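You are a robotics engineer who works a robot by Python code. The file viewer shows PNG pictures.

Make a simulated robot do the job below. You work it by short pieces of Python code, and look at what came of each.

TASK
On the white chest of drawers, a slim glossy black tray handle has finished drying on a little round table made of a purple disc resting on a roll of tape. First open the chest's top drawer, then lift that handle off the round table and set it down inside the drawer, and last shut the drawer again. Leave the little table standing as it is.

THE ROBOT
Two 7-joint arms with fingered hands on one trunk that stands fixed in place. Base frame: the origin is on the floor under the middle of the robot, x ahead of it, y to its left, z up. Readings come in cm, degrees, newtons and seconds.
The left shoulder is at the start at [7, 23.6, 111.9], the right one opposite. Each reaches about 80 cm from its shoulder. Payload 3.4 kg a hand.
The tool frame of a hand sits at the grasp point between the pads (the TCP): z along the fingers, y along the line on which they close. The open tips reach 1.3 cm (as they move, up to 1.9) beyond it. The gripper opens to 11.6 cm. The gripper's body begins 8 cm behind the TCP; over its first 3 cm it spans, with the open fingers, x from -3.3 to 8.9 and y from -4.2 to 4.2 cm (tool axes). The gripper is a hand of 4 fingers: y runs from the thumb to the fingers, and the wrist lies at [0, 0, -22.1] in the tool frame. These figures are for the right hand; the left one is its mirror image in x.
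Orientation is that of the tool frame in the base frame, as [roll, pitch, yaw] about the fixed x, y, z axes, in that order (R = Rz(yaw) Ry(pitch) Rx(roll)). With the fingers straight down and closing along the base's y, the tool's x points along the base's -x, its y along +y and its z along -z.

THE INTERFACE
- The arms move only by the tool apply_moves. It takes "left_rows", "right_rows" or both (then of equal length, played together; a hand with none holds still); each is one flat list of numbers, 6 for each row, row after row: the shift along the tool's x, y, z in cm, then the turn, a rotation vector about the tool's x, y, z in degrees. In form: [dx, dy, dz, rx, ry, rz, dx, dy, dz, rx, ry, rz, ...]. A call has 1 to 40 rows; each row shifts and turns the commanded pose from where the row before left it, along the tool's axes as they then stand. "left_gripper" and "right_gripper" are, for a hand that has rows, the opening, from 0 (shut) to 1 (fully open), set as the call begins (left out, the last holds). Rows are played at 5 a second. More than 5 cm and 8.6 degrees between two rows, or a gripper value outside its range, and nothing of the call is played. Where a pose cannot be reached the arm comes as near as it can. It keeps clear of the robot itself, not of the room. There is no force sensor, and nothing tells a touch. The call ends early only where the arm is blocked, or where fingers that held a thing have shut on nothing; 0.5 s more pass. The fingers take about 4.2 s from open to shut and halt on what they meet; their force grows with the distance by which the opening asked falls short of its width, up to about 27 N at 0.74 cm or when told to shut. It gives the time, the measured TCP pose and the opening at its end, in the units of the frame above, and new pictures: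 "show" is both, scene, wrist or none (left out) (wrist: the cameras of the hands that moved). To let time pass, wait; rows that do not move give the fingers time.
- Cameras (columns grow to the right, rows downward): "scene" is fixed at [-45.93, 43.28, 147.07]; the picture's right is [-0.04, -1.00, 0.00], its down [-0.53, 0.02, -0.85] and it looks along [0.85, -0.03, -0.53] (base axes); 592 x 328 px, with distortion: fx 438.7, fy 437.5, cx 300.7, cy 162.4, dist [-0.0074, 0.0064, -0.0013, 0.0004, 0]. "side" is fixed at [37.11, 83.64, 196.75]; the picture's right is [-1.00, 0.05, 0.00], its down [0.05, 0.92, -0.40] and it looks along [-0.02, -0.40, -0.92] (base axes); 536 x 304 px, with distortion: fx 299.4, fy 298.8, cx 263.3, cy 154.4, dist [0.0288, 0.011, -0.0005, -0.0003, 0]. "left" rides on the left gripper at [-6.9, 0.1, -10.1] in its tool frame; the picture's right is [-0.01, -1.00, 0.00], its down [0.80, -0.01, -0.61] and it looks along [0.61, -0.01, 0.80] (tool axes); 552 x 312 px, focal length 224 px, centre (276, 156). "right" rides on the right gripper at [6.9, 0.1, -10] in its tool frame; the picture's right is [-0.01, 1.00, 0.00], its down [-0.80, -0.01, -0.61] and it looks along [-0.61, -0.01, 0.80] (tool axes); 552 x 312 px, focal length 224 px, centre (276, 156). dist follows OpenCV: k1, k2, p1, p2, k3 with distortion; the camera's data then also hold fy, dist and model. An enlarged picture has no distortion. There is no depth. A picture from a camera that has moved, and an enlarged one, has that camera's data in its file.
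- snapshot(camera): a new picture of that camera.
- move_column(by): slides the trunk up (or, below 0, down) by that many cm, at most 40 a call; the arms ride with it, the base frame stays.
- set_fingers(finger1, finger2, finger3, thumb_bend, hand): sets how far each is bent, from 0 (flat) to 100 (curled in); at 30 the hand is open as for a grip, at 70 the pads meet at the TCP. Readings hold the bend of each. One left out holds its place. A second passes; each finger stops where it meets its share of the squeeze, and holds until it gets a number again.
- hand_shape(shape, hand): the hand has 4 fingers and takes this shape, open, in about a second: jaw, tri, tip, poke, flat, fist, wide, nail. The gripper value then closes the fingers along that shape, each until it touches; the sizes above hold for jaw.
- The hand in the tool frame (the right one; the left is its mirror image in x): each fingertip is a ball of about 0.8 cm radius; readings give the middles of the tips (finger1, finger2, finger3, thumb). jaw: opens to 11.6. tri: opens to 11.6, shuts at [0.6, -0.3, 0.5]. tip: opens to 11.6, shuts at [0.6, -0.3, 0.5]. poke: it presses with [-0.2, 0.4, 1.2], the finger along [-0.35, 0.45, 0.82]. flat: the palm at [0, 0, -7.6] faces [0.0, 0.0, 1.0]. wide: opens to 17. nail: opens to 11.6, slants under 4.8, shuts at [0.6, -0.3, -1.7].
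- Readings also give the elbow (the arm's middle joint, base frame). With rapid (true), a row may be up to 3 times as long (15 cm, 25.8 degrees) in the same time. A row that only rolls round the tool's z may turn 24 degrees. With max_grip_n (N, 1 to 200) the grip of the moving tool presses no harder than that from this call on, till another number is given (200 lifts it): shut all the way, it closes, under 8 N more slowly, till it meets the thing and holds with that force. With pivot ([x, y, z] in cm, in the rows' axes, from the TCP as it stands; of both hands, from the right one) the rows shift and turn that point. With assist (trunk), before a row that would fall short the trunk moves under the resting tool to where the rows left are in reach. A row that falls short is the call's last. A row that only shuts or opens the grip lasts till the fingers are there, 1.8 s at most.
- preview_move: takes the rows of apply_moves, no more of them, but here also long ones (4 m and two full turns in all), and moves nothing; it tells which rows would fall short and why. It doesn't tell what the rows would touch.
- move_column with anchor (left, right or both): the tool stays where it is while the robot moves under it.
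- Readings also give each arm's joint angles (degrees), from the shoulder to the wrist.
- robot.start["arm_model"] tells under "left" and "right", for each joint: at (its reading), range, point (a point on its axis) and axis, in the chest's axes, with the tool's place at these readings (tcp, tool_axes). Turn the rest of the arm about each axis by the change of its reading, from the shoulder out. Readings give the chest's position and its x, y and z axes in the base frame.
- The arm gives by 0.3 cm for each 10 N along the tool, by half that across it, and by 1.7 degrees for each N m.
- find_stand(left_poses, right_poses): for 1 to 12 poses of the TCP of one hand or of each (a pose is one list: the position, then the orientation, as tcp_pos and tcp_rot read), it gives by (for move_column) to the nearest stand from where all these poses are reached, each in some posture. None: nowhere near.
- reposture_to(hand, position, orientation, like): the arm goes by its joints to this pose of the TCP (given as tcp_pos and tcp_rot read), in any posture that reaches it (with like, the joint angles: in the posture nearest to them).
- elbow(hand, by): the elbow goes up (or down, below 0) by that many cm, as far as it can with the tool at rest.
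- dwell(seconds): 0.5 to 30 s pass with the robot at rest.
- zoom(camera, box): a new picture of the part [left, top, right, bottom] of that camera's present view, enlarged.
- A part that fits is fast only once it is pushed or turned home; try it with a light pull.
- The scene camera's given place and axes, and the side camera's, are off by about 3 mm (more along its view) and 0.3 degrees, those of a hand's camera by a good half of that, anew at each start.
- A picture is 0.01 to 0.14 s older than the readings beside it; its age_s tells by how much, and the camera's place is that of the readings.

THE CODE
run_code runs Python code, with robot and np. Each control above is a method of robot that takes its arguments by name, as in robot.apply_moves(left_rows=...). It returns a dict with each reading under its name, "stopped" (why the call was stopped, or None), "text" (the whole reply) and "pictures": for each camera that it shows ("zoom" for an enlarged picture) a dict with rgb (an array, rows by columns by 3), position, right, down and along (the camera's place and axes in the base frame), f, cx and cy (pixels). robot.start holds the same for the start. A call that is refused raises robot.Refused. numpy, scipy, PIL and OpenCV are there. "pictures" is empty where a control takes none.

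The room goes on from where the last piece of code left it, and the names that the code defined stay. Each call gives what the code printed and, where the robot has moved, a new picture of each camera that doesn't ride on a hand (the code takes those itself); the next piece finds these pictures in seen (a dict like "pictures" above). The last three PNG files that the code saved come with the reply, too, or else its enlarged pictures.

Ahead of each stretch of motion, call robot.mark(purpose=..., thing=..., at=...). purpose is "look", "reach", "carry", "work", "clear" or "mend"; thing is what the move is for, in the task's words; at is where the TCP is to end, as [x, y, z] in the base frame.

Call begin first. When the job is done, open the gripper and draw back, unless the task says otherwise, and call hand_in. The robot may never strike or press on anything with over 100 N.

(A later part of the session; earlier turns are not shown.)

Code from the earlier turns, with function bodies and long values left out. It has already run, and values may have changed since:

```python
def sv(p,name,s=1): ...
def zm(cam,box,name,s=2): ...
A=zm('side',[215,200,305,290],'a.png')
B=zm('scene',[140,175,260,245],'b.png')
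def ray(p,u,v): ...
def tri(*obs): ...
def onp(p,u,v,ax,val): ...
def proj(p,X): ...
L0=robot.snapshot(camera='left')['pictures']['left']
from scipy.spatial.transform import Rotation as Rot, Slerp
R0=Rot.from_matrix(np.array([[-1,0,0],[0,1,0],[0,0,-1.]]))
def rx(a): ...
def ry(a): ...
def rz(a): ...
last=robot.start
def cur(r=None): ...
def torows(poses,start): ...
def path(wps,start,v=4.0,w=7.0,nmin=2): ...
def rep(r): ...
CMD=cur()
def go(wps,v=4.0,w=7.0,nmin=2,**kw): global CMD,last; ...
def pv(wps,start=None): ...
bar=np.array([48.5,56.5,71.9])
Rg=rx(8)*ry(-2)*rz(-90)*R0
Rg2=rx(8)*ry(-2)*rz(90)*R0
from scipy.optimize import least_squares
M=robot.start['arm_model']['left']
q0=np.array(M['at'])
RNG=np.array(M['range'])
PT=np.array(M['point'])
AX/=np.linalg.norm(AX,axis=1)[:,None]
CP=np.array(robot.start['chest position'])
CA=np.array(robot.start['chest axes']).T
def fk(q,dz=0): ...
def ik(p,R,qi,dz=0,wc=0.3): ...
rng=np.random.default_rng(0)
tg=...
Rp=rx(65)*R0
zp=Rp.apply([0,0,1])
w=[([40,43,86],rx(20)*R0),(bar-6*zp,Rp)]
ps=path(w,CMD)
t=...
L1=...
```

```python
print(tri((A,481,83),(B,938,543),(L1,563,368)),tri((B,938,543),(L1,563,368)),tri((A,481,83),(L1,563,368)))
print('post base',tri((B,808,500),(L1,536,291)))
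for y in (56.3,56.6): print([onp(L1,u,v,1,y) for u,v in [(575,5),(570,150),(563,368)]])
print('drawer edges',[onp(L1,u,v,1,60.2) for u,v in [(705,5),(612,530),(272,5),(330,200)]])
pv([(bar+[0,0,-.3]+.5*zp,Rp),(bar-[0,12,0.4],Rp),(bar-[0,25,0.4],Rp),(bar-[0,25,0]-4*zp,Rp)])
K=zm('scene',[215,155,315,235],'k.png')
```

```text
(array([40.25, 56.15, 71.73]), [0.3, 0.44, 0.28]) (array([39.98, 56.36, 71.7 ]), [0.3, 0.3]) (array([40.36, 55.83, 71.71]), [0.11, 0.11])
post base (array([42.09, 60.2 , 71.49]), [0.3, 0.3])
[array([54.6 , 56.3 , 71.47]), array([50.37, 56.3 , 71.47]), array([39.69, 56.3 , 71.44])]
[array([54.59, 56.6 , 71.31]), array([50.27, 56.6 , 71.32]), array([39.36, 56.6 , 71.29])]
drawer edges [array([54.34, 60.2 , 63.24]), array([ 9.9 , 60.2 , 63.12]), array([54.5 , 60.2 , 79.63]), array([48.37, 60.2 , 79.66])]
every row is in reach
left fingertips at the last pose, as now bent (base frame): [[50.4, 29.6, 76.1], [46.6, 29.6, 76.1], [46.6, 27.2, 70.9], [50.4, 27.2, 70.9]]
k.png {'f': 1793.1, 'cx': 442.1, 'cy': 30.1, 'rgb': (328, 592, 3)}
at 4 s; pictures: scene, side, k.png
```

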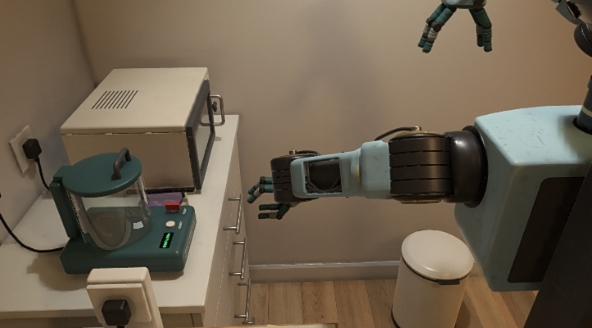

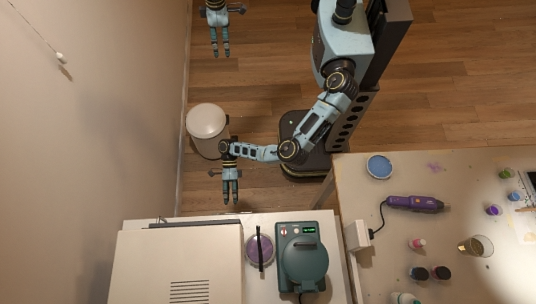

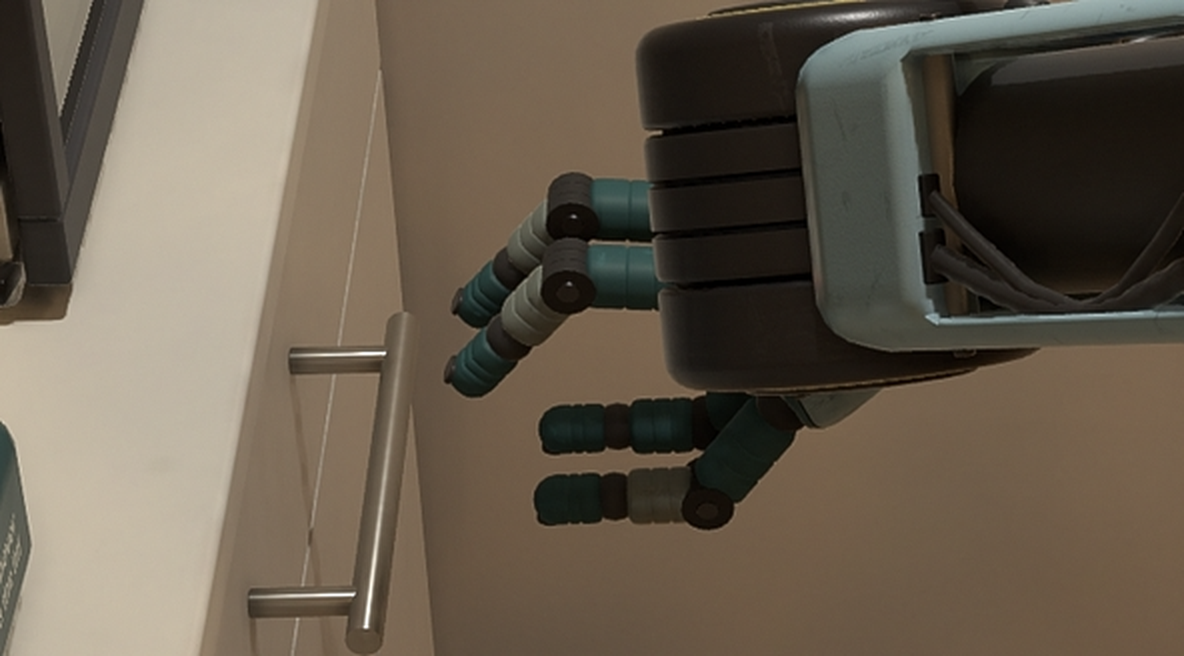

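```python
bar=np.array([48.4,56.25,71.55]);gp=bar+0.6*zp
r=go([(gp,Rp)],v=2.5)
def grip(val,n=1,**kw):
    global last
    last=robot.apply_moves(left_rows=[0.]*6*n,left_gripper=val,**kw);rep(last);return last
r=grip(0,show='wrist')
L2=r['pictures']['left'];sv(L2,'l2.png',2);L2['s']=2
K=zm('scene',[205,170,285,235],'k.png')
```

```text
stopped None
time_s 5.9
left_tcp_pos [48.48, 56.78, 71.48]
left_tcp_rot [114.8, 0.1, 179.9]
left_width 4.14
left_bend [56.0, 56.0, 56.0, 56.0]
left_fingertips [[-1.92, 2.89, 0.43], [1.88, 2.92, 0.51], [1.89, -2.93, 0.49], [-1.89, -2.87, 0.49]]
left_joint angles [59.4, 44.7, -101.9, 58.9, -153.1, 86.6, -47.1]
left_elbow [25.13, 40.76, 100.5]
chest position [0.46, 0.14, 111.85]
stopped None
time_s 8.5
left_tcp_pos [48.44, 57.05, 71.08]
left_tcp_rot [115.0, 0.0, -180.0]
left_width 0.0
left_bend [73.0, 73.0, 72.0, 73.0]
left_fingertips [[-1.88, 0.22, 0.15], [1.88, 0.29, 0.21], [1.87, -0.4, 0.28], [-1.92, -0.33, 0.34]]
left_joint angles [59.2, 44.7, -101.9, 58.5, -153.1, 86.3, -47.1]
left_elbow [25.13, 40.76, 100.5]
chest position [0.43, 0.44, 111.93]
k.png {'f': 2206.2, 'cx': 576.3, 'cy': -38.5, 'rgb': (328, 592, 3)}
at 8 s; pictures: scene, side, l2.png, k.png
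```

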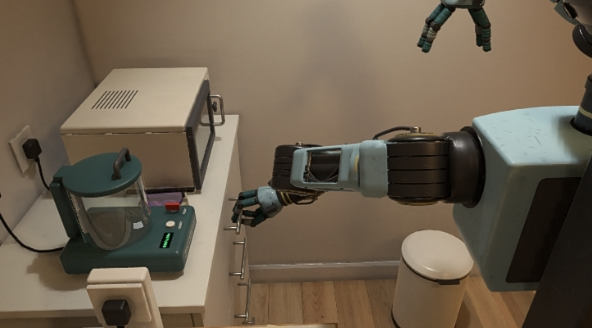

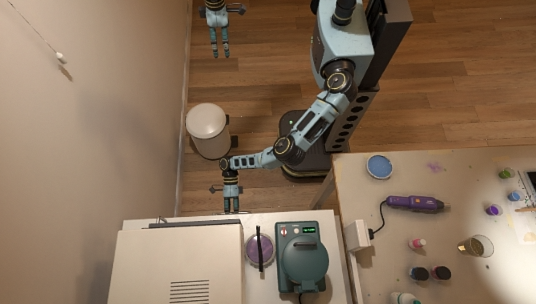

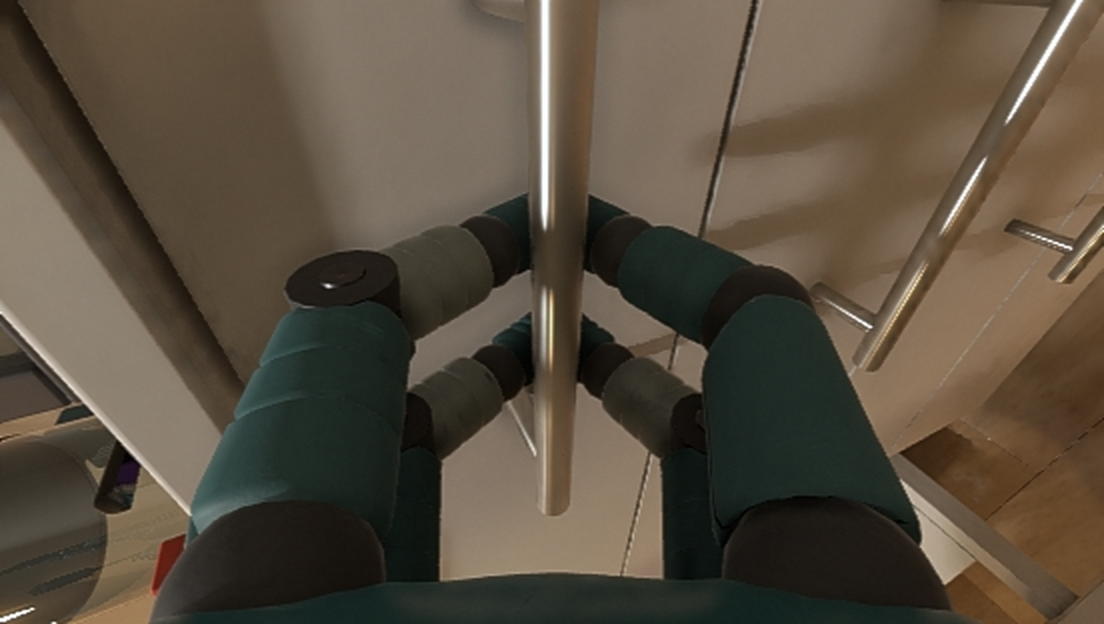

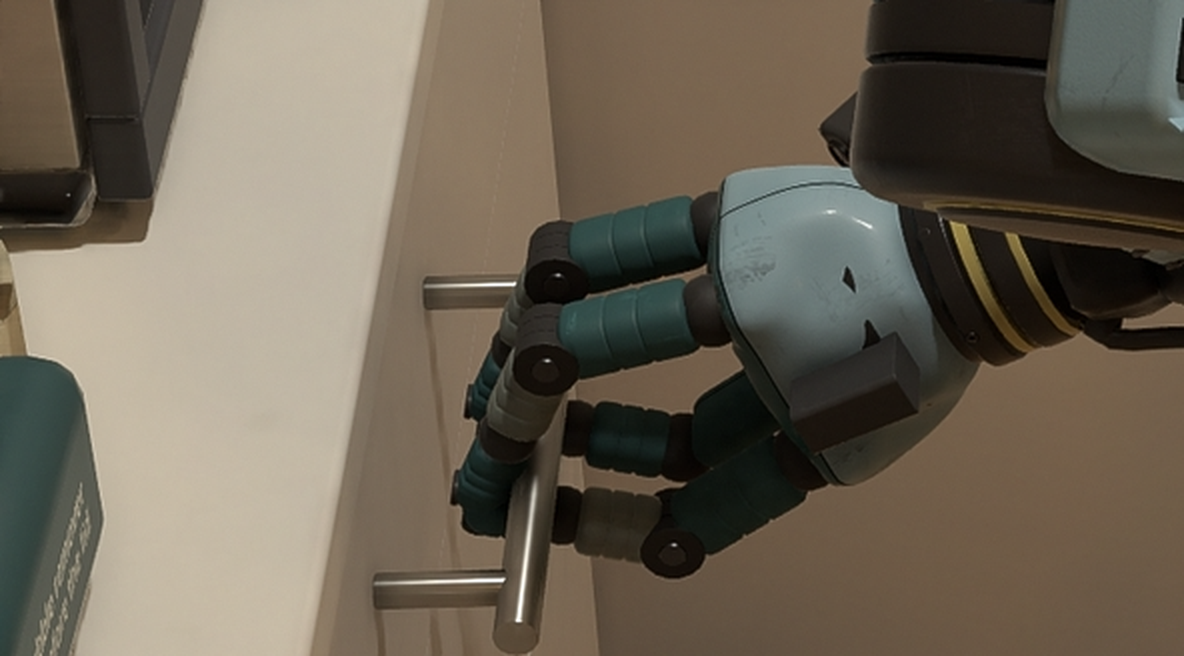

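```python
op=gp+[0,-24,-0.1]
robot.mark(purpose='work',thing="the chest's top drawer",at=[float(x) for x in op])
r=go([(op,Rp)],v=1.8,show='wrist')
L3=r['pictures']['left'];sv(L3,'l3.png',2);L3['s']=2
S1=zm('side',[120,140,350,280],'s1.png')
C1=zm('scene',[180,100,420,328],'c1.png')
```

```text
stopped None
time_s 12.1
left_tcp_pos [48.38, 33.08, 71.13]
left_tcp_rot [114.8, 0.0, -179.9]
left_width 0.0
left_bend [73.0, 73.0, 72.0, 73.0]
left_fingertips [[-1.88, 0.22, 0.15], [1.88, 0.29, 0.21], [1.87, -0.39, 0.35], [-1.92, -0.33, 0.34]]
left_joint angles [67.0, 17.1, -116.7, 61.1, -132.1, 106.5, -30.1]
left_elbow [31.32, 29.15, 100.11]
chest position [0.53, 0.19, 111.73]
s1.png {'f': 656.7, 'cx': 329.0, 'cy': 31.6, 'rgb': (306, 536, 3)}
c1.png {'f': 628.4, 'cx': 297.0, 'cy': 89.5, 'rgb': (328, 592, 3)}
at 12 s; pictures: scene, side, l3.png, s1.png, c1.png
```

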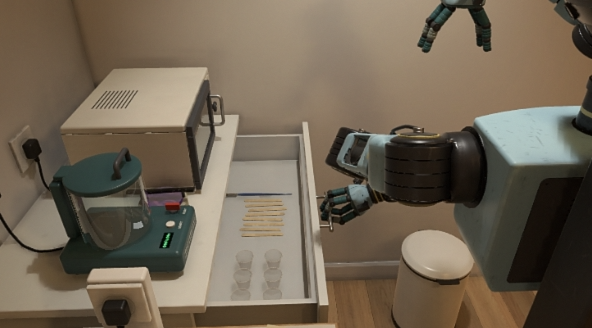

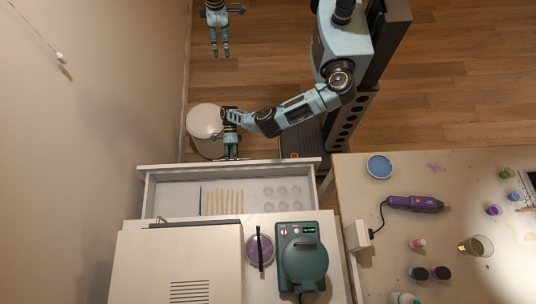

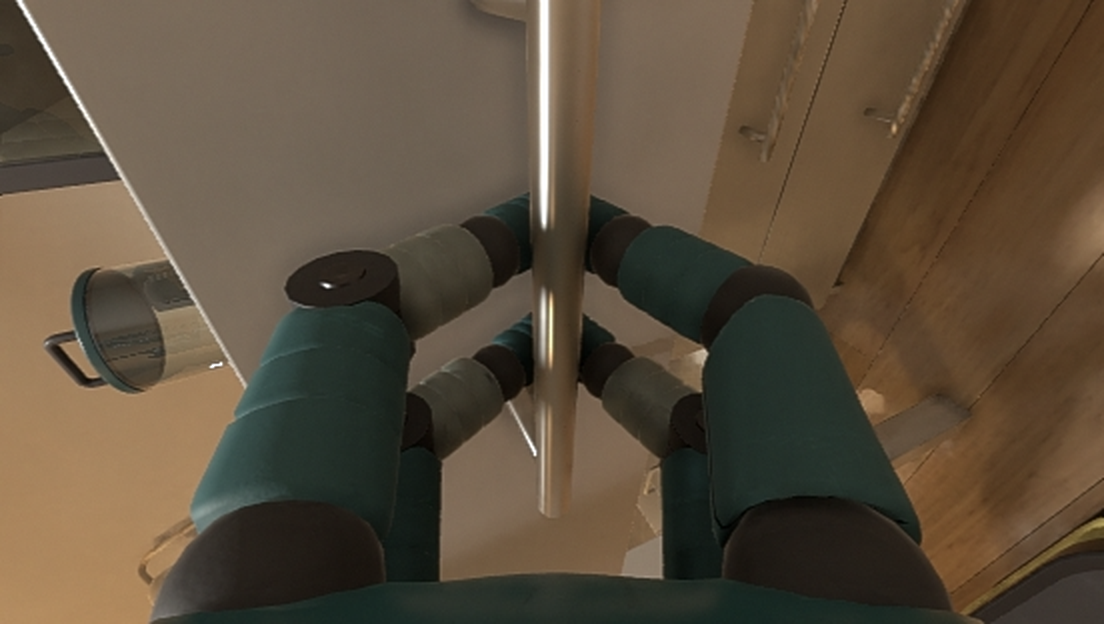

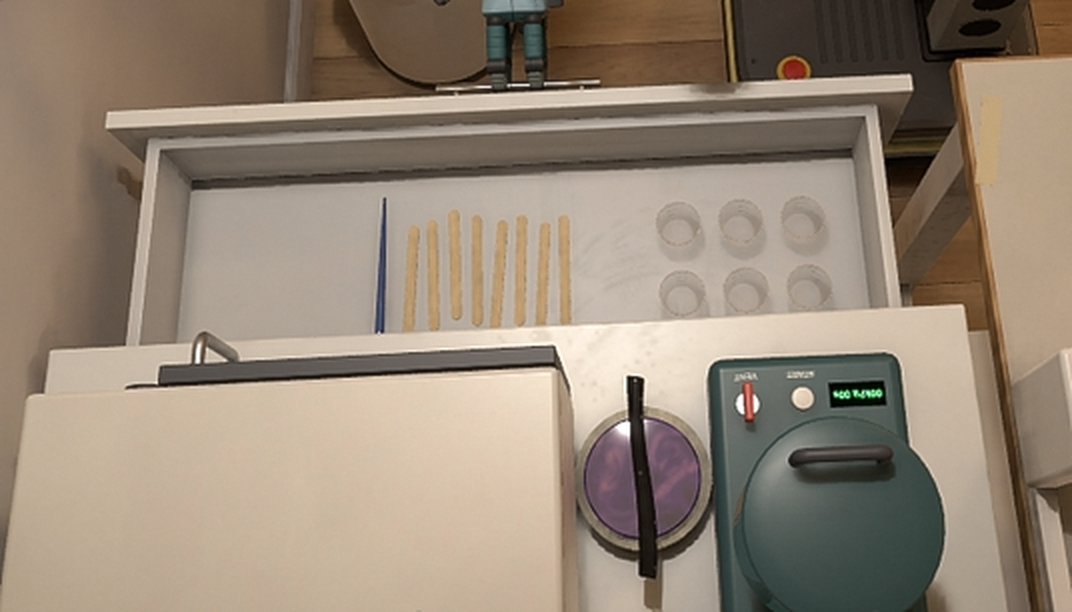

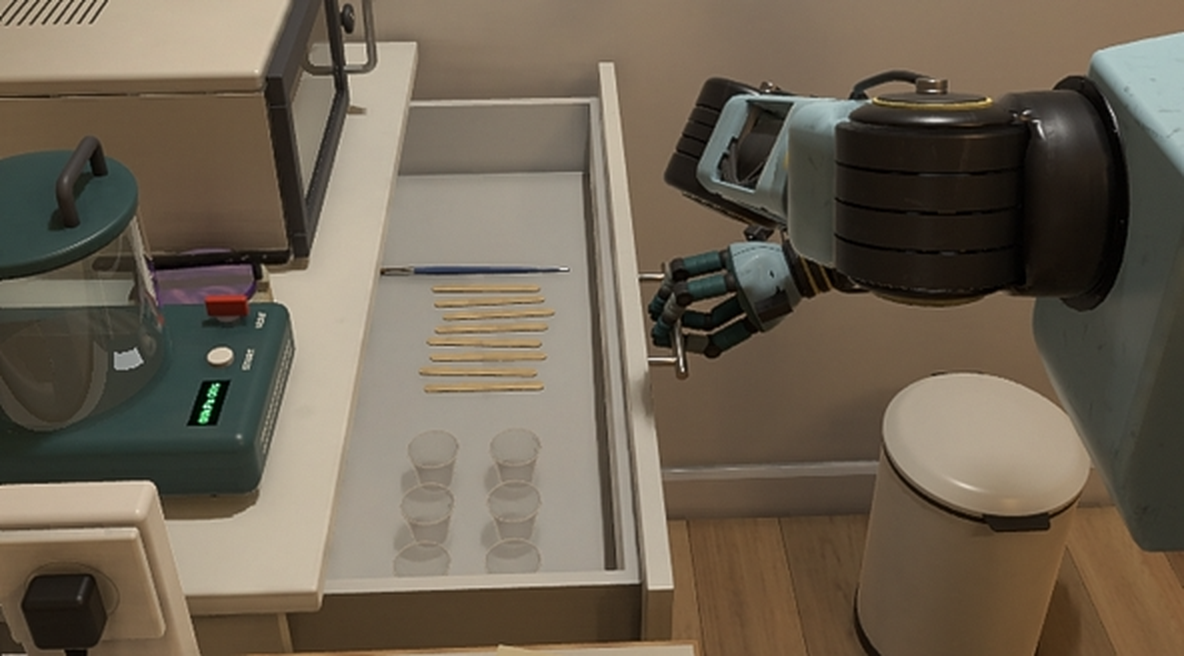

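```python
print('stick1',tri((S1,564,216),(C1,543,385)))
print('stick6',tri((S1,454,210),(C1,554,313)))
print('brush',tri((S1,385,198),(C1,570,270)))
print('floor far corner',tri((S1,191,189),(C1,583,172)))
print('front top far inner',tri((S1,107,128),(C1,599,63)),'outer',tri((S1,107,113),(C1,613,63)))
print('front top near inner',tri((S1,912,91),(C1,649,588)),'outer',tri((S1,910,74),(C1,673,588)))
print('box near inner',tri((S1,866,115),(C1,625,571)))
print('cup',tri((S1,679,224),(C1,516,445)),tri((S1,683,294),(C1,434,447)))
S2=zm('side',[225,160,315,220],'s2.png')
C2=zm('scene',[215,195,325,285],'c2.png')
# knuckle positions in tool frame
def intool(p,r,u,v,xt):
    P,R=r;o,d=ray(p,u,v);o=R.inv().apply(o-P);d=R.inv().apply(d);return (o+d*(xt-o[0])/d[0]).round(2)
r1=(np.array([48.46,51.13,74.62]),Rot.from_euler('xyz',[114.8,0.2,179.8],degrees=True))
print('knuckle w4.1',intool(L1,r1,236,297,-2.8),intool(L1,r1,171,315,-2.8))
print('knuckle shut',intool(L3,cur(),342,278,-2.8),intool(L3,cur(),286,288,-2.8))
print('knuckle open',intool(L0,cur(robot.start),200,305,-2.8),intool(L0,cur(robot.start),128,322,-2.8))
```

```text
stick1 (array([44.64, 44.67, 67.38]), [0.31, 0.31])
stick6 (array([55.87, 43.47, 67.18]), [0.39, 0.39])
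brush (array([62.97, 41.77, 67.33]), [0.3, 0.3])
floor far corner (array([82.96, 39.79, 67.28]), [0.34, 0.34])
front top far inner (array([86.93, 37.69, 79.95]), [0.4, 0.4]) outer (array([87.19, 36.05, 79.77]), [0.37, 0.37])
front top near inner (array([10.24, 37.51, 79.66]), [0.16, 0.16]) outer (array([10.2 , 35.84, 79.69]), [0.25, 0.25])
box near inner (array([14.34, 38.74, 76.65]), [0.28, 0.28])
cup (array([33.1 , 47.01, 70.82]), [0.19, 0.19]) (array([33.12, 54.01, 70.79]), [0.17, 0.17])
s2.png {'f': 1526.3, 'cx': 233.7, 'cy': -28.6, 'rgb': (306, 536, 3)}
c2.png {'f': 1591.1, 'cx': 407.5, 'cy': -118.7, 'rgb': (328, 592, 3)}
knuckle w4.1 [-2.8   4.92 -4.3 ] [-2.8   5.62 -4.77]
knuckle shut [-2.8   3.38 -4.3 ] [-2.8   4.12 -4.59]
knuckle open [-2.8   5.3  -4.71] [-2.8   6.07 -5.13]
at 12 s; pictures: s2.png, c2.png
```

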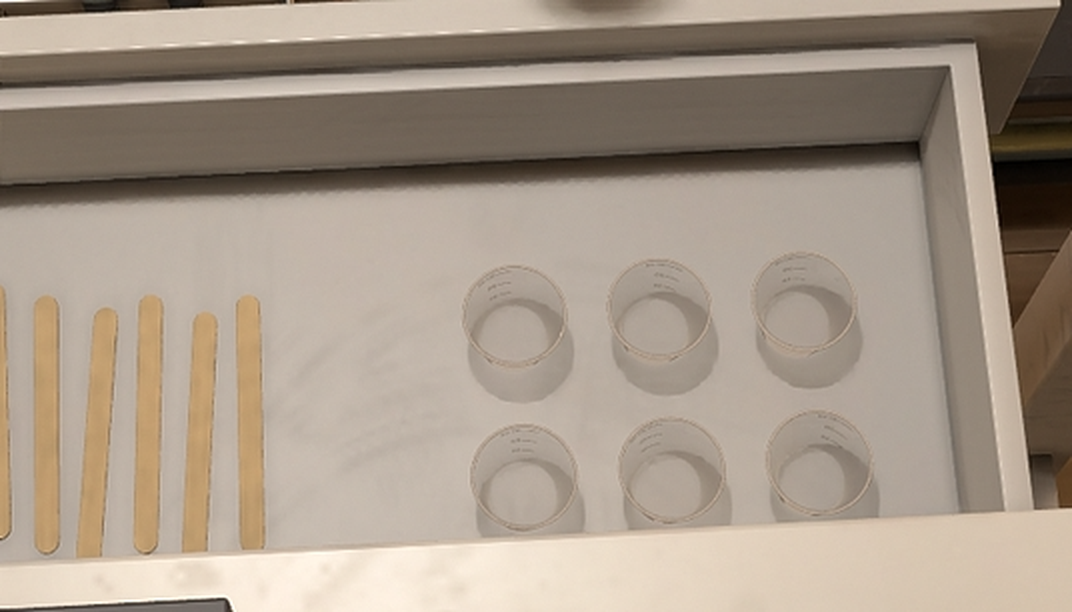

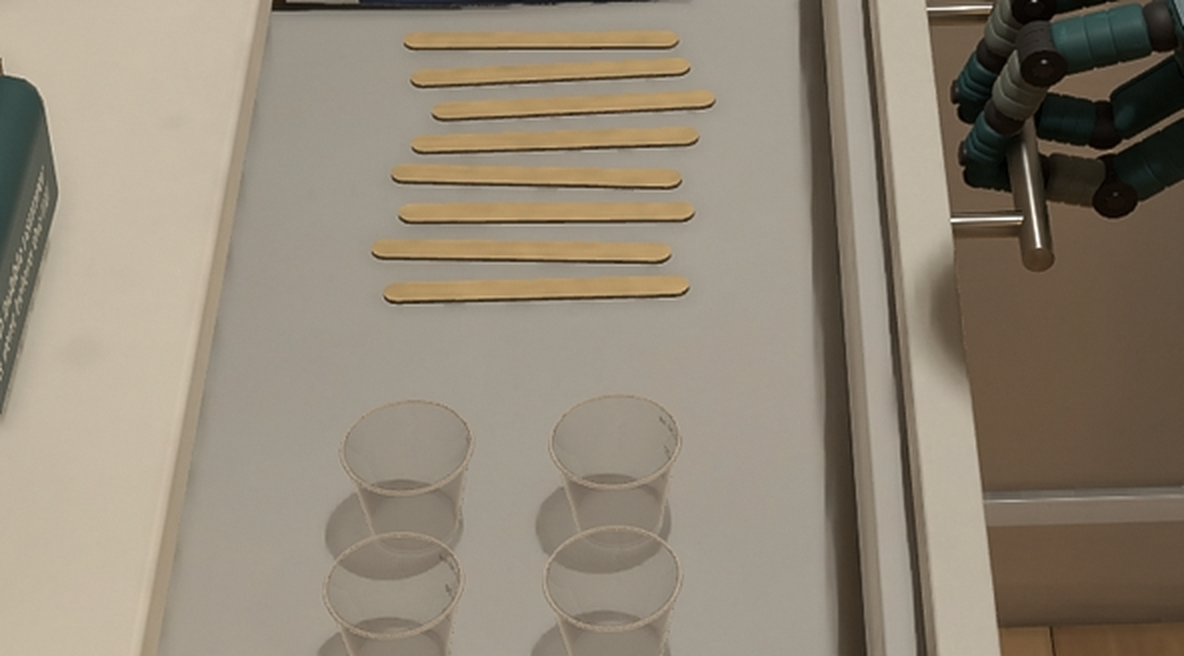

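```python
P,R=cur()
S3=zm('side',[205,125,260,170],'s3.png')
C3=zm('scene',[310,180,375,235],'c3.png')
import cv2
def overlay(p,name,pts,out):
    im=cv2.imread(name)
    for X in pts:
        u,v=proj(p,X);cv2.circle(im,(int(round(u)),int(round(v))),3,(0,0,255),-1)
    cv2.imwrite(out,im)
pts=[P+R.apply(t) for t in ([1.9,3.3,-4.3],[-1.9,3.3,-4.3],[2.8,3.38,-4.3],[2.8,-3.38,-4.3],[-6.9,.1,-10.1],[-8.9,.1,-10.1])]
overlay(S3,'s3.png',pts,'s3o.png');overlay(C3,'c3.png',pts,'c3o.png')
print('mw door edge by hand cam',onp(L1,0,333,1,64.4),onp(L1,172,298,1,64.4),onp(L3,0,194,1,64.4),onp(L3,120,180,1,64.4))
print('handle end by hand cam',onp(L2,115,500,1,64.6),onp(L1,135,353,1,64.6))
Rg=rx(6)*ry(-7)*rz(90)*R0;zg=Rg.apply([0,0,1]);print(Rg.as_matrix().round(2))
hg=np.array([37.75,71.8,87.9])
sl=Slerp([0,1],Rot.concatenate([Rp,Rg]))
w=[(op-4*zp,Rp),([47,30,84],sl(.2)),([40,45,93],sl(.7)),([37,58,95],Rg),(hg-6*zg,Rg)]
ps=path(w,CMD);print(len(ps))
pv(ps+[(hg,Rg),(hg-6*zg,Rg),([37,52,94],Rg),([40.3,48.5,85],Rg),([40.3,48.5,69.5],Rg)])
```

```text
s3.png {'f': 2031.5, 'cx': 476.6, 'cy': 199.9, 'rgb': (306, 536, 3)}
c3.png {'f': 2606.8, 'cx': 47.4, 'cy': -105.1, 'rgb': (328, 592, 3)}
mw door edge by hand cam [43.27 64.4  93.43] [43.32 64.4  87.48] [43.14 64.4  96.49] [43.12 64.4  90.14]
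handle end by hand cam [37.74 64.6  87.48] [40.74 64.6  90.07]
[[-0.   -0.99  0.12]
 [-0.99  0.01  0.1 ]
 [-0.1  -0.12 -0.99]]
22
every row is in reach
left fingertips at the last pose, as now bent (base frame): [[40.2, 50.5, 69.7], [40.2, 46.7, 69.3], [40.8, 46.7, 69.1], [40.8, 50.5, 69.6]]
at 12 s; pictures: scene, side, c3.png, s3o.png, c3o.png
```

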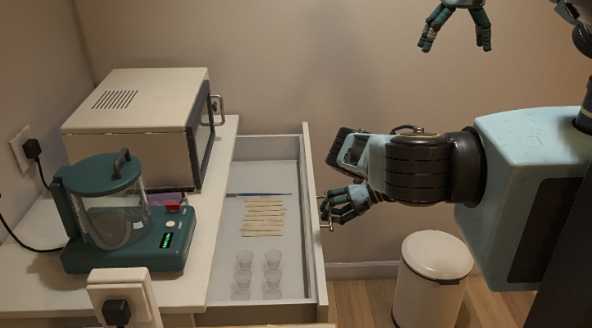

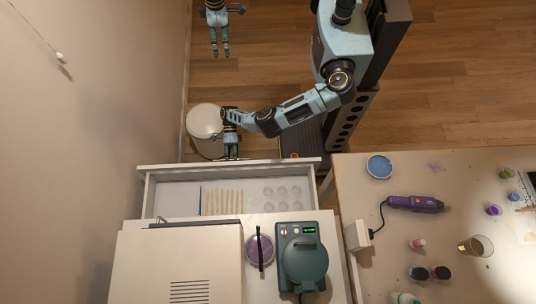

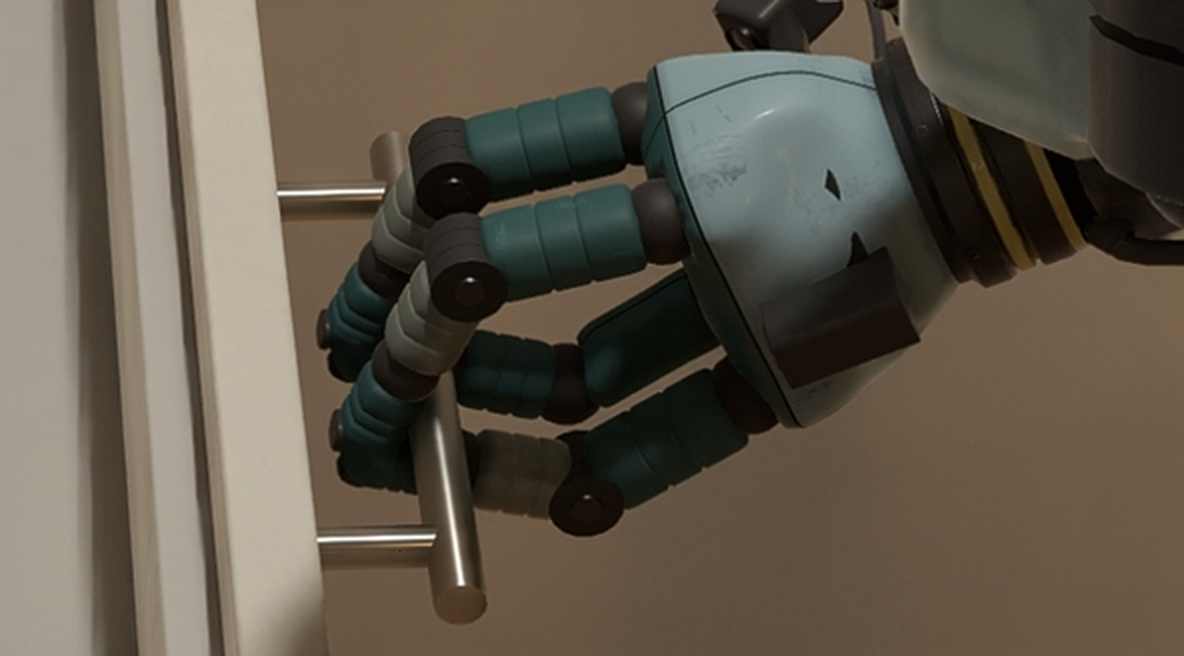

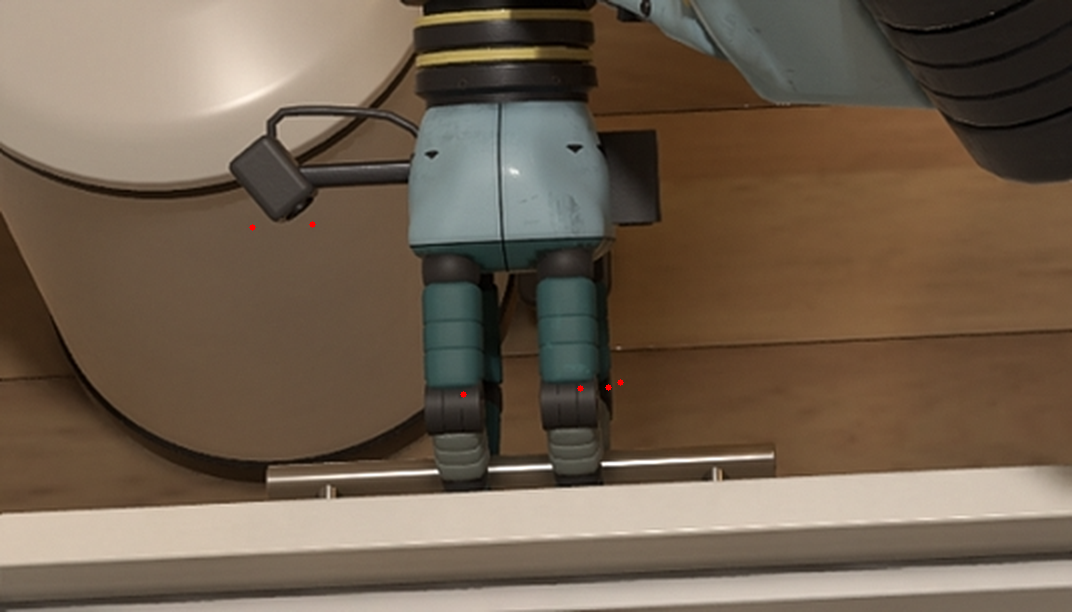

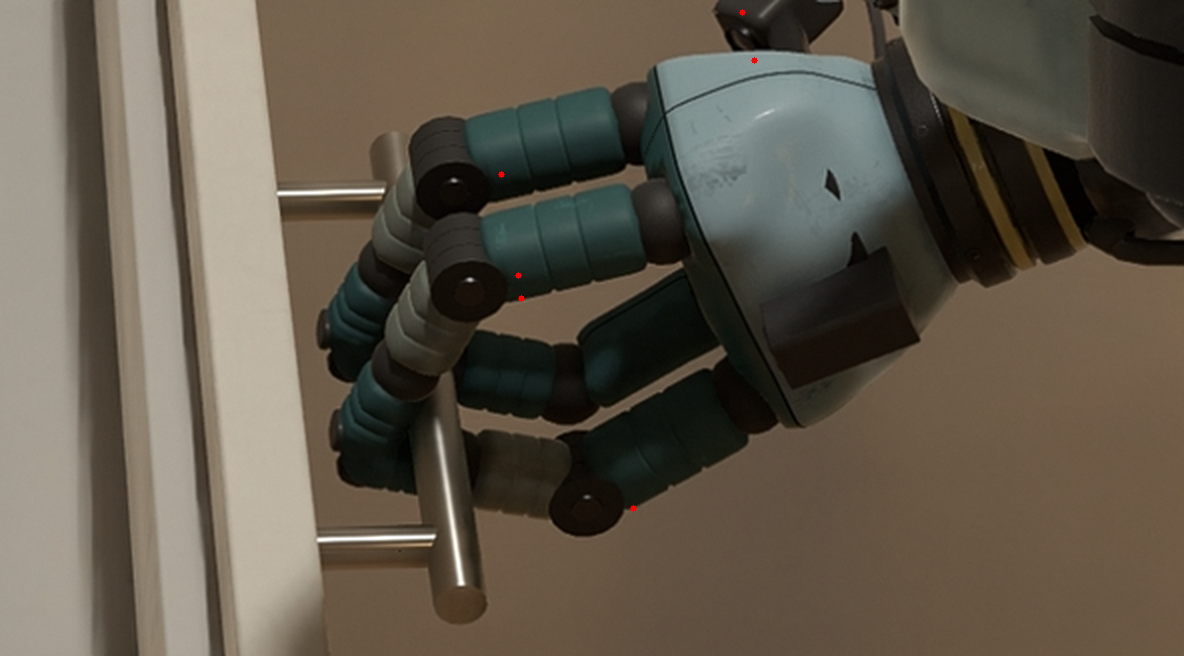

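```python
hg=np.array([37.5,71.5,87.9])
robot.mark(purpose='clear',thing="the chest's top drawer",at=[float(x) for x in op-4*zp])
grip(0.25)
assert last['left_width']>2.4
robot.mark(purpose='reach',thing="slim glossy black tray handle",at=[float(x) for x in hg])
w=[(op-4*zp,Rp),([47,29.5,84],sl(.2)),([40,45,93],sl(.7)),([36.8,57,95],Rg),(hg-6*zg,Rg)]
r=go(w,show='wrist')
L4=r['pictures']['left'];sv(L4,'l4.png',2);L4['s']=2
S4=zm('side',[215,195,325,290],'s4.png')
C4=zm('scene',[110,110,260,230],'c4.png')
```

```text
stopped None
time_s 13.1
left_tcp_pos [48.31, 32.79, 71.32]
left_tcp_rot [114.9, 0.2, 180.0]
left_width 2.91
left_bend [60.0, 60.0, 60.0, 60.0]
left_fingertips [[-1.95, 2.21, 0.55], [1.85, 2.25, 0.49], [1.87, -2.2, 0.43], [-1.97, -2.21, 0.52]]
left_joint angles [67.2, 17.1, -116.7, 61.3, -132.0, 106.6, -30.0]
left_elbow [31.47, 29.19, 100.32]
chest position [0.41, 0.08, 111.82]
stopped None
time_s 18.2
left_tcp_pos [36.71, 70.96, 94.06]
left_tcp_rot [-172.7, 5.9, -90.0]
left_width 2.94
left_bend [60.0, 60.0, 60.0, 60.0]
left_fingertips [[-1.95, 2.21, 0.55], [1.85, 2.25, 0.49], [1.89, -2.27, 0.38], [-1.97, -2.21, 0.52]]
left_joint angles [114.1, 91.9, -104.1, 62.5, -96.9, 89.1, -30.1]
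left_elbow [9.02, 50.92, 111.96]
chest position [0.24, 0.22, 111.78]
s4.png {'f': 971.1, 'cx': 246.3, 'cy': -132.0, 'rgb': (306, 536, 3)}
c4.png {'f': 1194.1, 'cx': 611.4, 'cy': 142.8, 'rgb': (328, 592, 3)}
at 18 s; pictures: scene, side, l4.png, s4.png, c4.png
```

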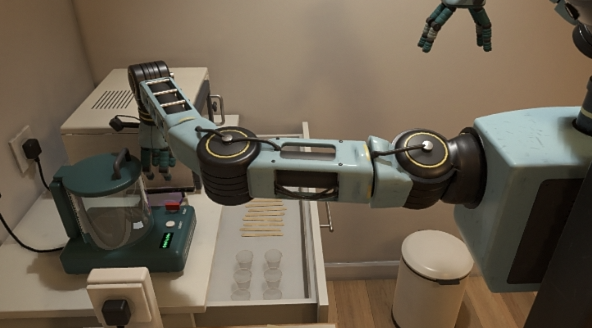

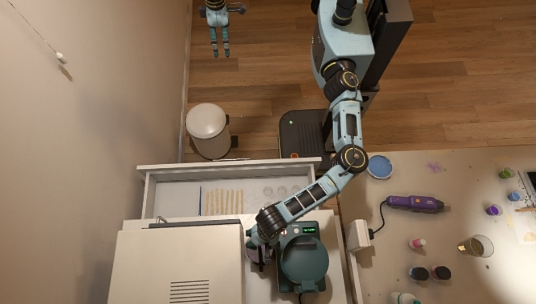

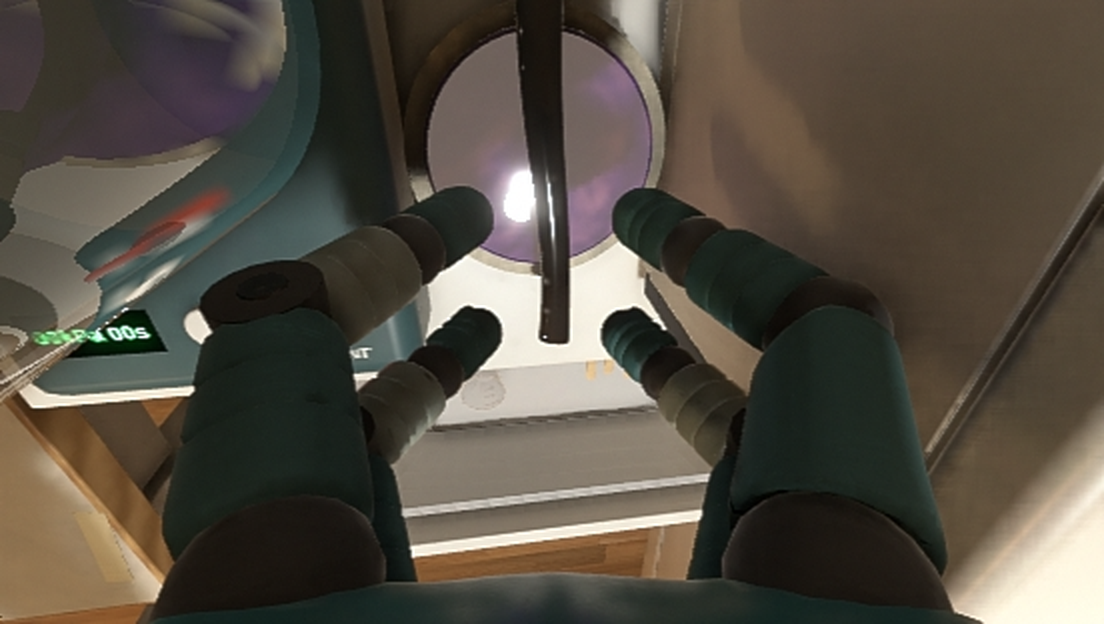

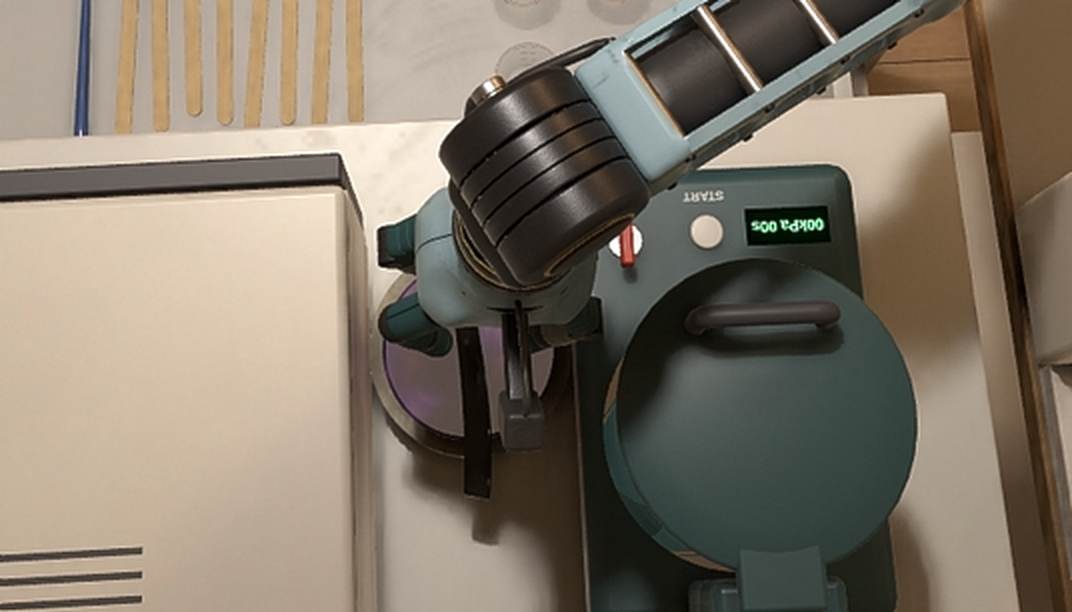

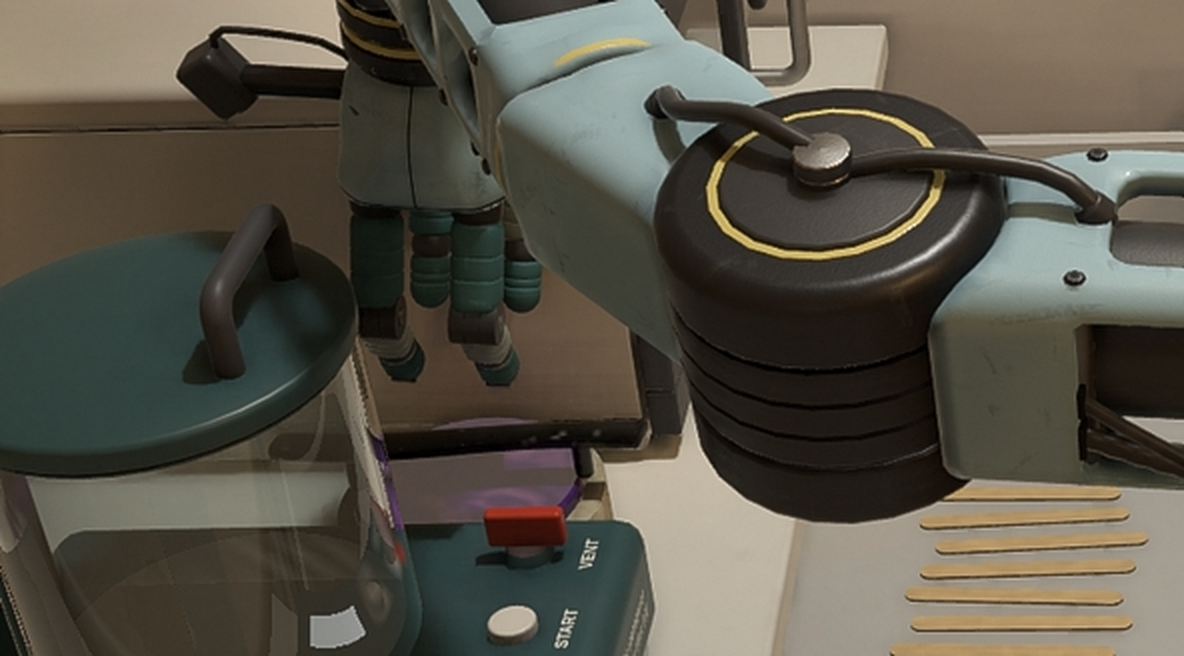

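```python
L5=zm('left',[190,0,360,190],'l5.png')
L6=zm('left',[240,115,320,200],'l6.png')
C5=zm('scene',[130,160,205,212],'c5.png')
P,R=cur()
tips=[P+R.apply(t) for t in last['left_fingertips']]
print(np.round(tips,2))
print([proj(C5,t) for t in tips]); print([proj(S4,t) for t in tips])
```

```text
l5.png {'f': 367.5, 'cx': 277.6, 'cy': 256.2, 'rgb': (312, 552, 3)}
l6.png {'f': 821.4, 'cx': 261.3, 'cy': 150.5, 'rgb': (312, 552, 3)}
c5.png {'f': 2754.3, 'cx': 1133.4, 'cy': 14.9, 'rgb': (328, 592, 3)}
[[34.59 72.98 93.44]
 [34.54 69.2  93.1 ]
 [39.01 69.09 93.78]
 [38.97 72.94 94.03]]
[array([395.9, 210.8]), array([618., 224.]), array([672.1,  53.9]), array([453.6,  47.4])]
[array([531.6, 344. ]), array([528.1, 268.9]), array([441.7, 269.4]), array([445.6, 346.6])]
at 18 s; pictures: l5.png, l6.png, c5.png
```

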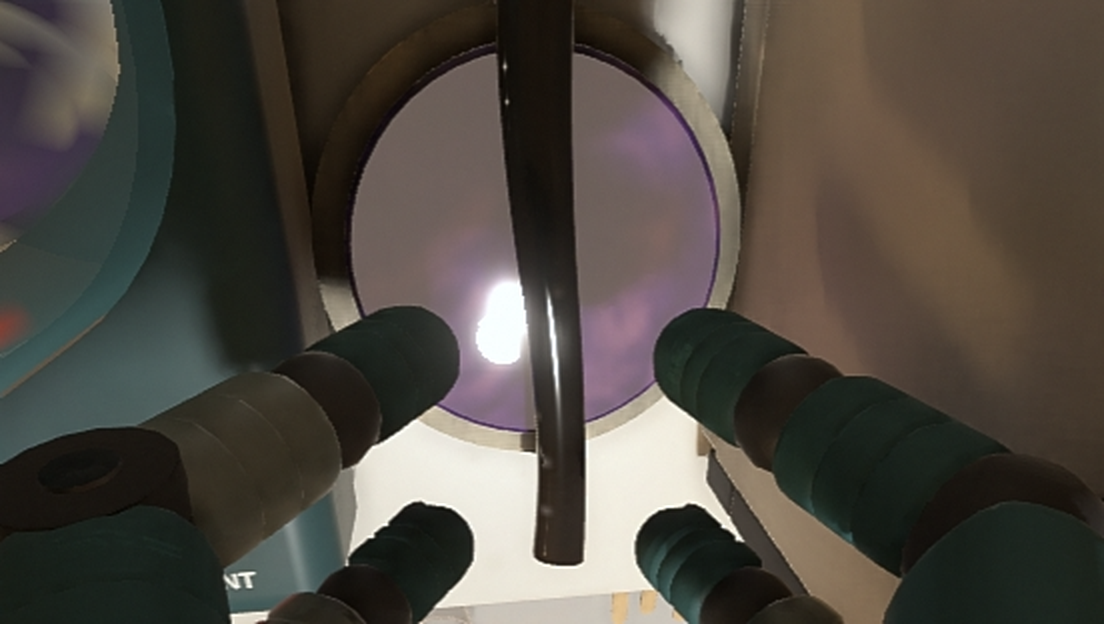

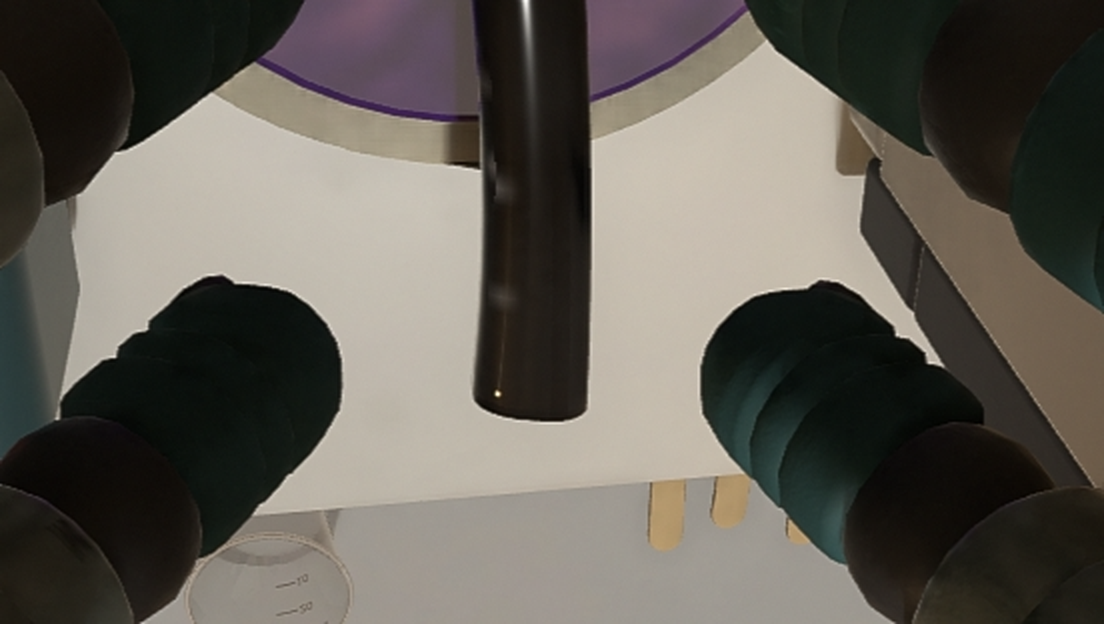

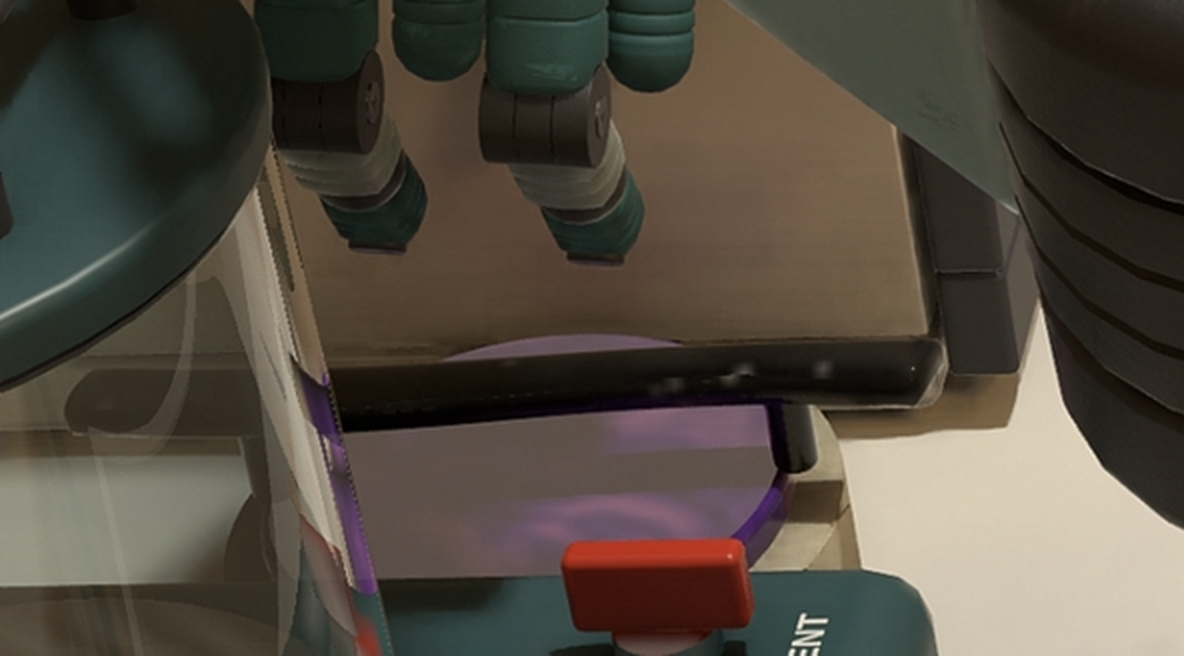

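```python
for u,v in [(536,10),(540,130),(546,240),(555,340),(561,440),(559,560)]: print('bar',onp(L5,u,v,2,87.3))
print('width',onp(L5,515,240,2,87.3),onp(L5,577,240,2,87.3))
c=lambda u,v,x:onp(C5,u+19,v+9.5,0,x)
print('centre',c(520,388,37.4),c(400,396,37.25),c(660,376,37.6),'ends',c(935,372,37.6),c(70,402,37.4))
print('post foot',c(795,462,37.7))
print('end tri',tri((L6,531,415),(C5,935+19,372+9.5)),tri((L6,531,415),(L2,115,500)))
print('disc',[onp(L5,u,v,2,85.3) for u,v in [(349,235),(720,235),(535,40),(535,434)]])
print('mw',onp(L6,870,160,1,64.4),onp(L6,862,232,1,64.2),onp(L5,745,50,2,83))
print('top edge',onp(L6,400,503,2,81.8),'cup',onp(L6,270,590,2,70.7),'stick',onp(L6,665,548,2,67.2))
print('front top',onp(L4,560,528,2,79.6),onp(L4,560,540,2,79.6),'box top inner',onp(L4,560,490,2,76.6),'floor',onp(L4,560,421,2,67.1))
```

```text
bar [37.33 77.42 87.3 ]
bar [37.38 75.34 87.3 ]
bar [37.49 73.13 87.3 ]
bar [37.69 70.81 87.3 ]
bar [37.84 68.11 87.3 ]
bar [37.79 64.28 87.3 ]
width [36.79 73.15 87.3 ] [38.2  73.11 87.3 ]
centre [37.4  72.16 87.38] [37.25 74.32 87.36] [37.6  69.64 87.44] ends [37.6 64.6 87.4] [37.4  80.38 87.27]
post foot [37.7  67.48 85.34]
end tri (array([37.66, 64.48, 87.52]), [0.17, 0.17]) (array([37.81, 64.4 , 87.46]), [0.12, 0.12])
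disc [array([32.9 , 72.98, 85.3 ]), array([42.25, 72.73, 85.3 ]), array([37.51, 76.97, 85.3 ]), array([37.35, 67.37, 85.3 ])]
mw [44.22 64.4  81.24] [43.49 64.2  83.23] [43.18 76.81 83.  ]
top edge [36.21 58.51 81.8 ] cup [32.99 47.14 70.7 ] stick [44.53 44.41 67.2 ]
front top [39.34 37.32 79.6 ] [39.35 35.39 79.6 ] box top inner [39.76 38.81 76.6 ] floor [41.12 38.47 67.1 ]
at 18 s; pictures: none, as the robot has not moved
```

```python
Rg=rz(3)*rx(6)*ry(-7)*rz(90)*R0;zg=Rg.apply([0,0,1])
hg=np.array([37.53,71.8,87.62])
r=go([(hg,Rg)],v=1.8,left_gripper=0.225,show='wrist')
L7=r['pictures']['left'];sv(L7,'l7.png',2);L7['s']=2
S7=zm('side',[230,215,300,275],'s7.png')
C7=zm('scene',[130,160,205,212],'c7.png')
P,R=cur();print(np.round([P+R.apply(t) for t in last['left_fingertips']],2))
```

```text
stopped None
time_s 20.6
left_tcp_pos [37.5, 71.9, 87.87]
left_tcp_rot [-173.0, 6.3, -87.2]
left_width 2.47
left_bend [61.0, 61.0, 61.0, 61.0]
left_fingertips [[-1.89, 2.09, 0.52], [1.95, 2.07, 0.45], [1.91, -2.08, 0.51], [-1.89, -2.19, 0.48]]
left_joint angles [105.4, 89.1, -109.7, 58.0, -89.8, 77.2, -28.5]
left_elbow [10.41, 50.86, 111.81]
chest position [0.24, 0.23, 111.78]
s7.png {'f': 1536.5, 'cx': 259.0, 'cy': -311.3, 'rgb': (306, 536, 3)}
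c7.png {'f': 2754.3, 'cx': 1133.4, 'cy': 14.9, 'rgb': (328, 592, 3)}
[[35.4  73.76 87.31]
 [35.59 69.94 86.96]
 [39.72 70.14 87.41]
 [39.64 73.91 87.87]]
at 21 s; pictures: scene, side, l7.png, s7.png, c7.png
```

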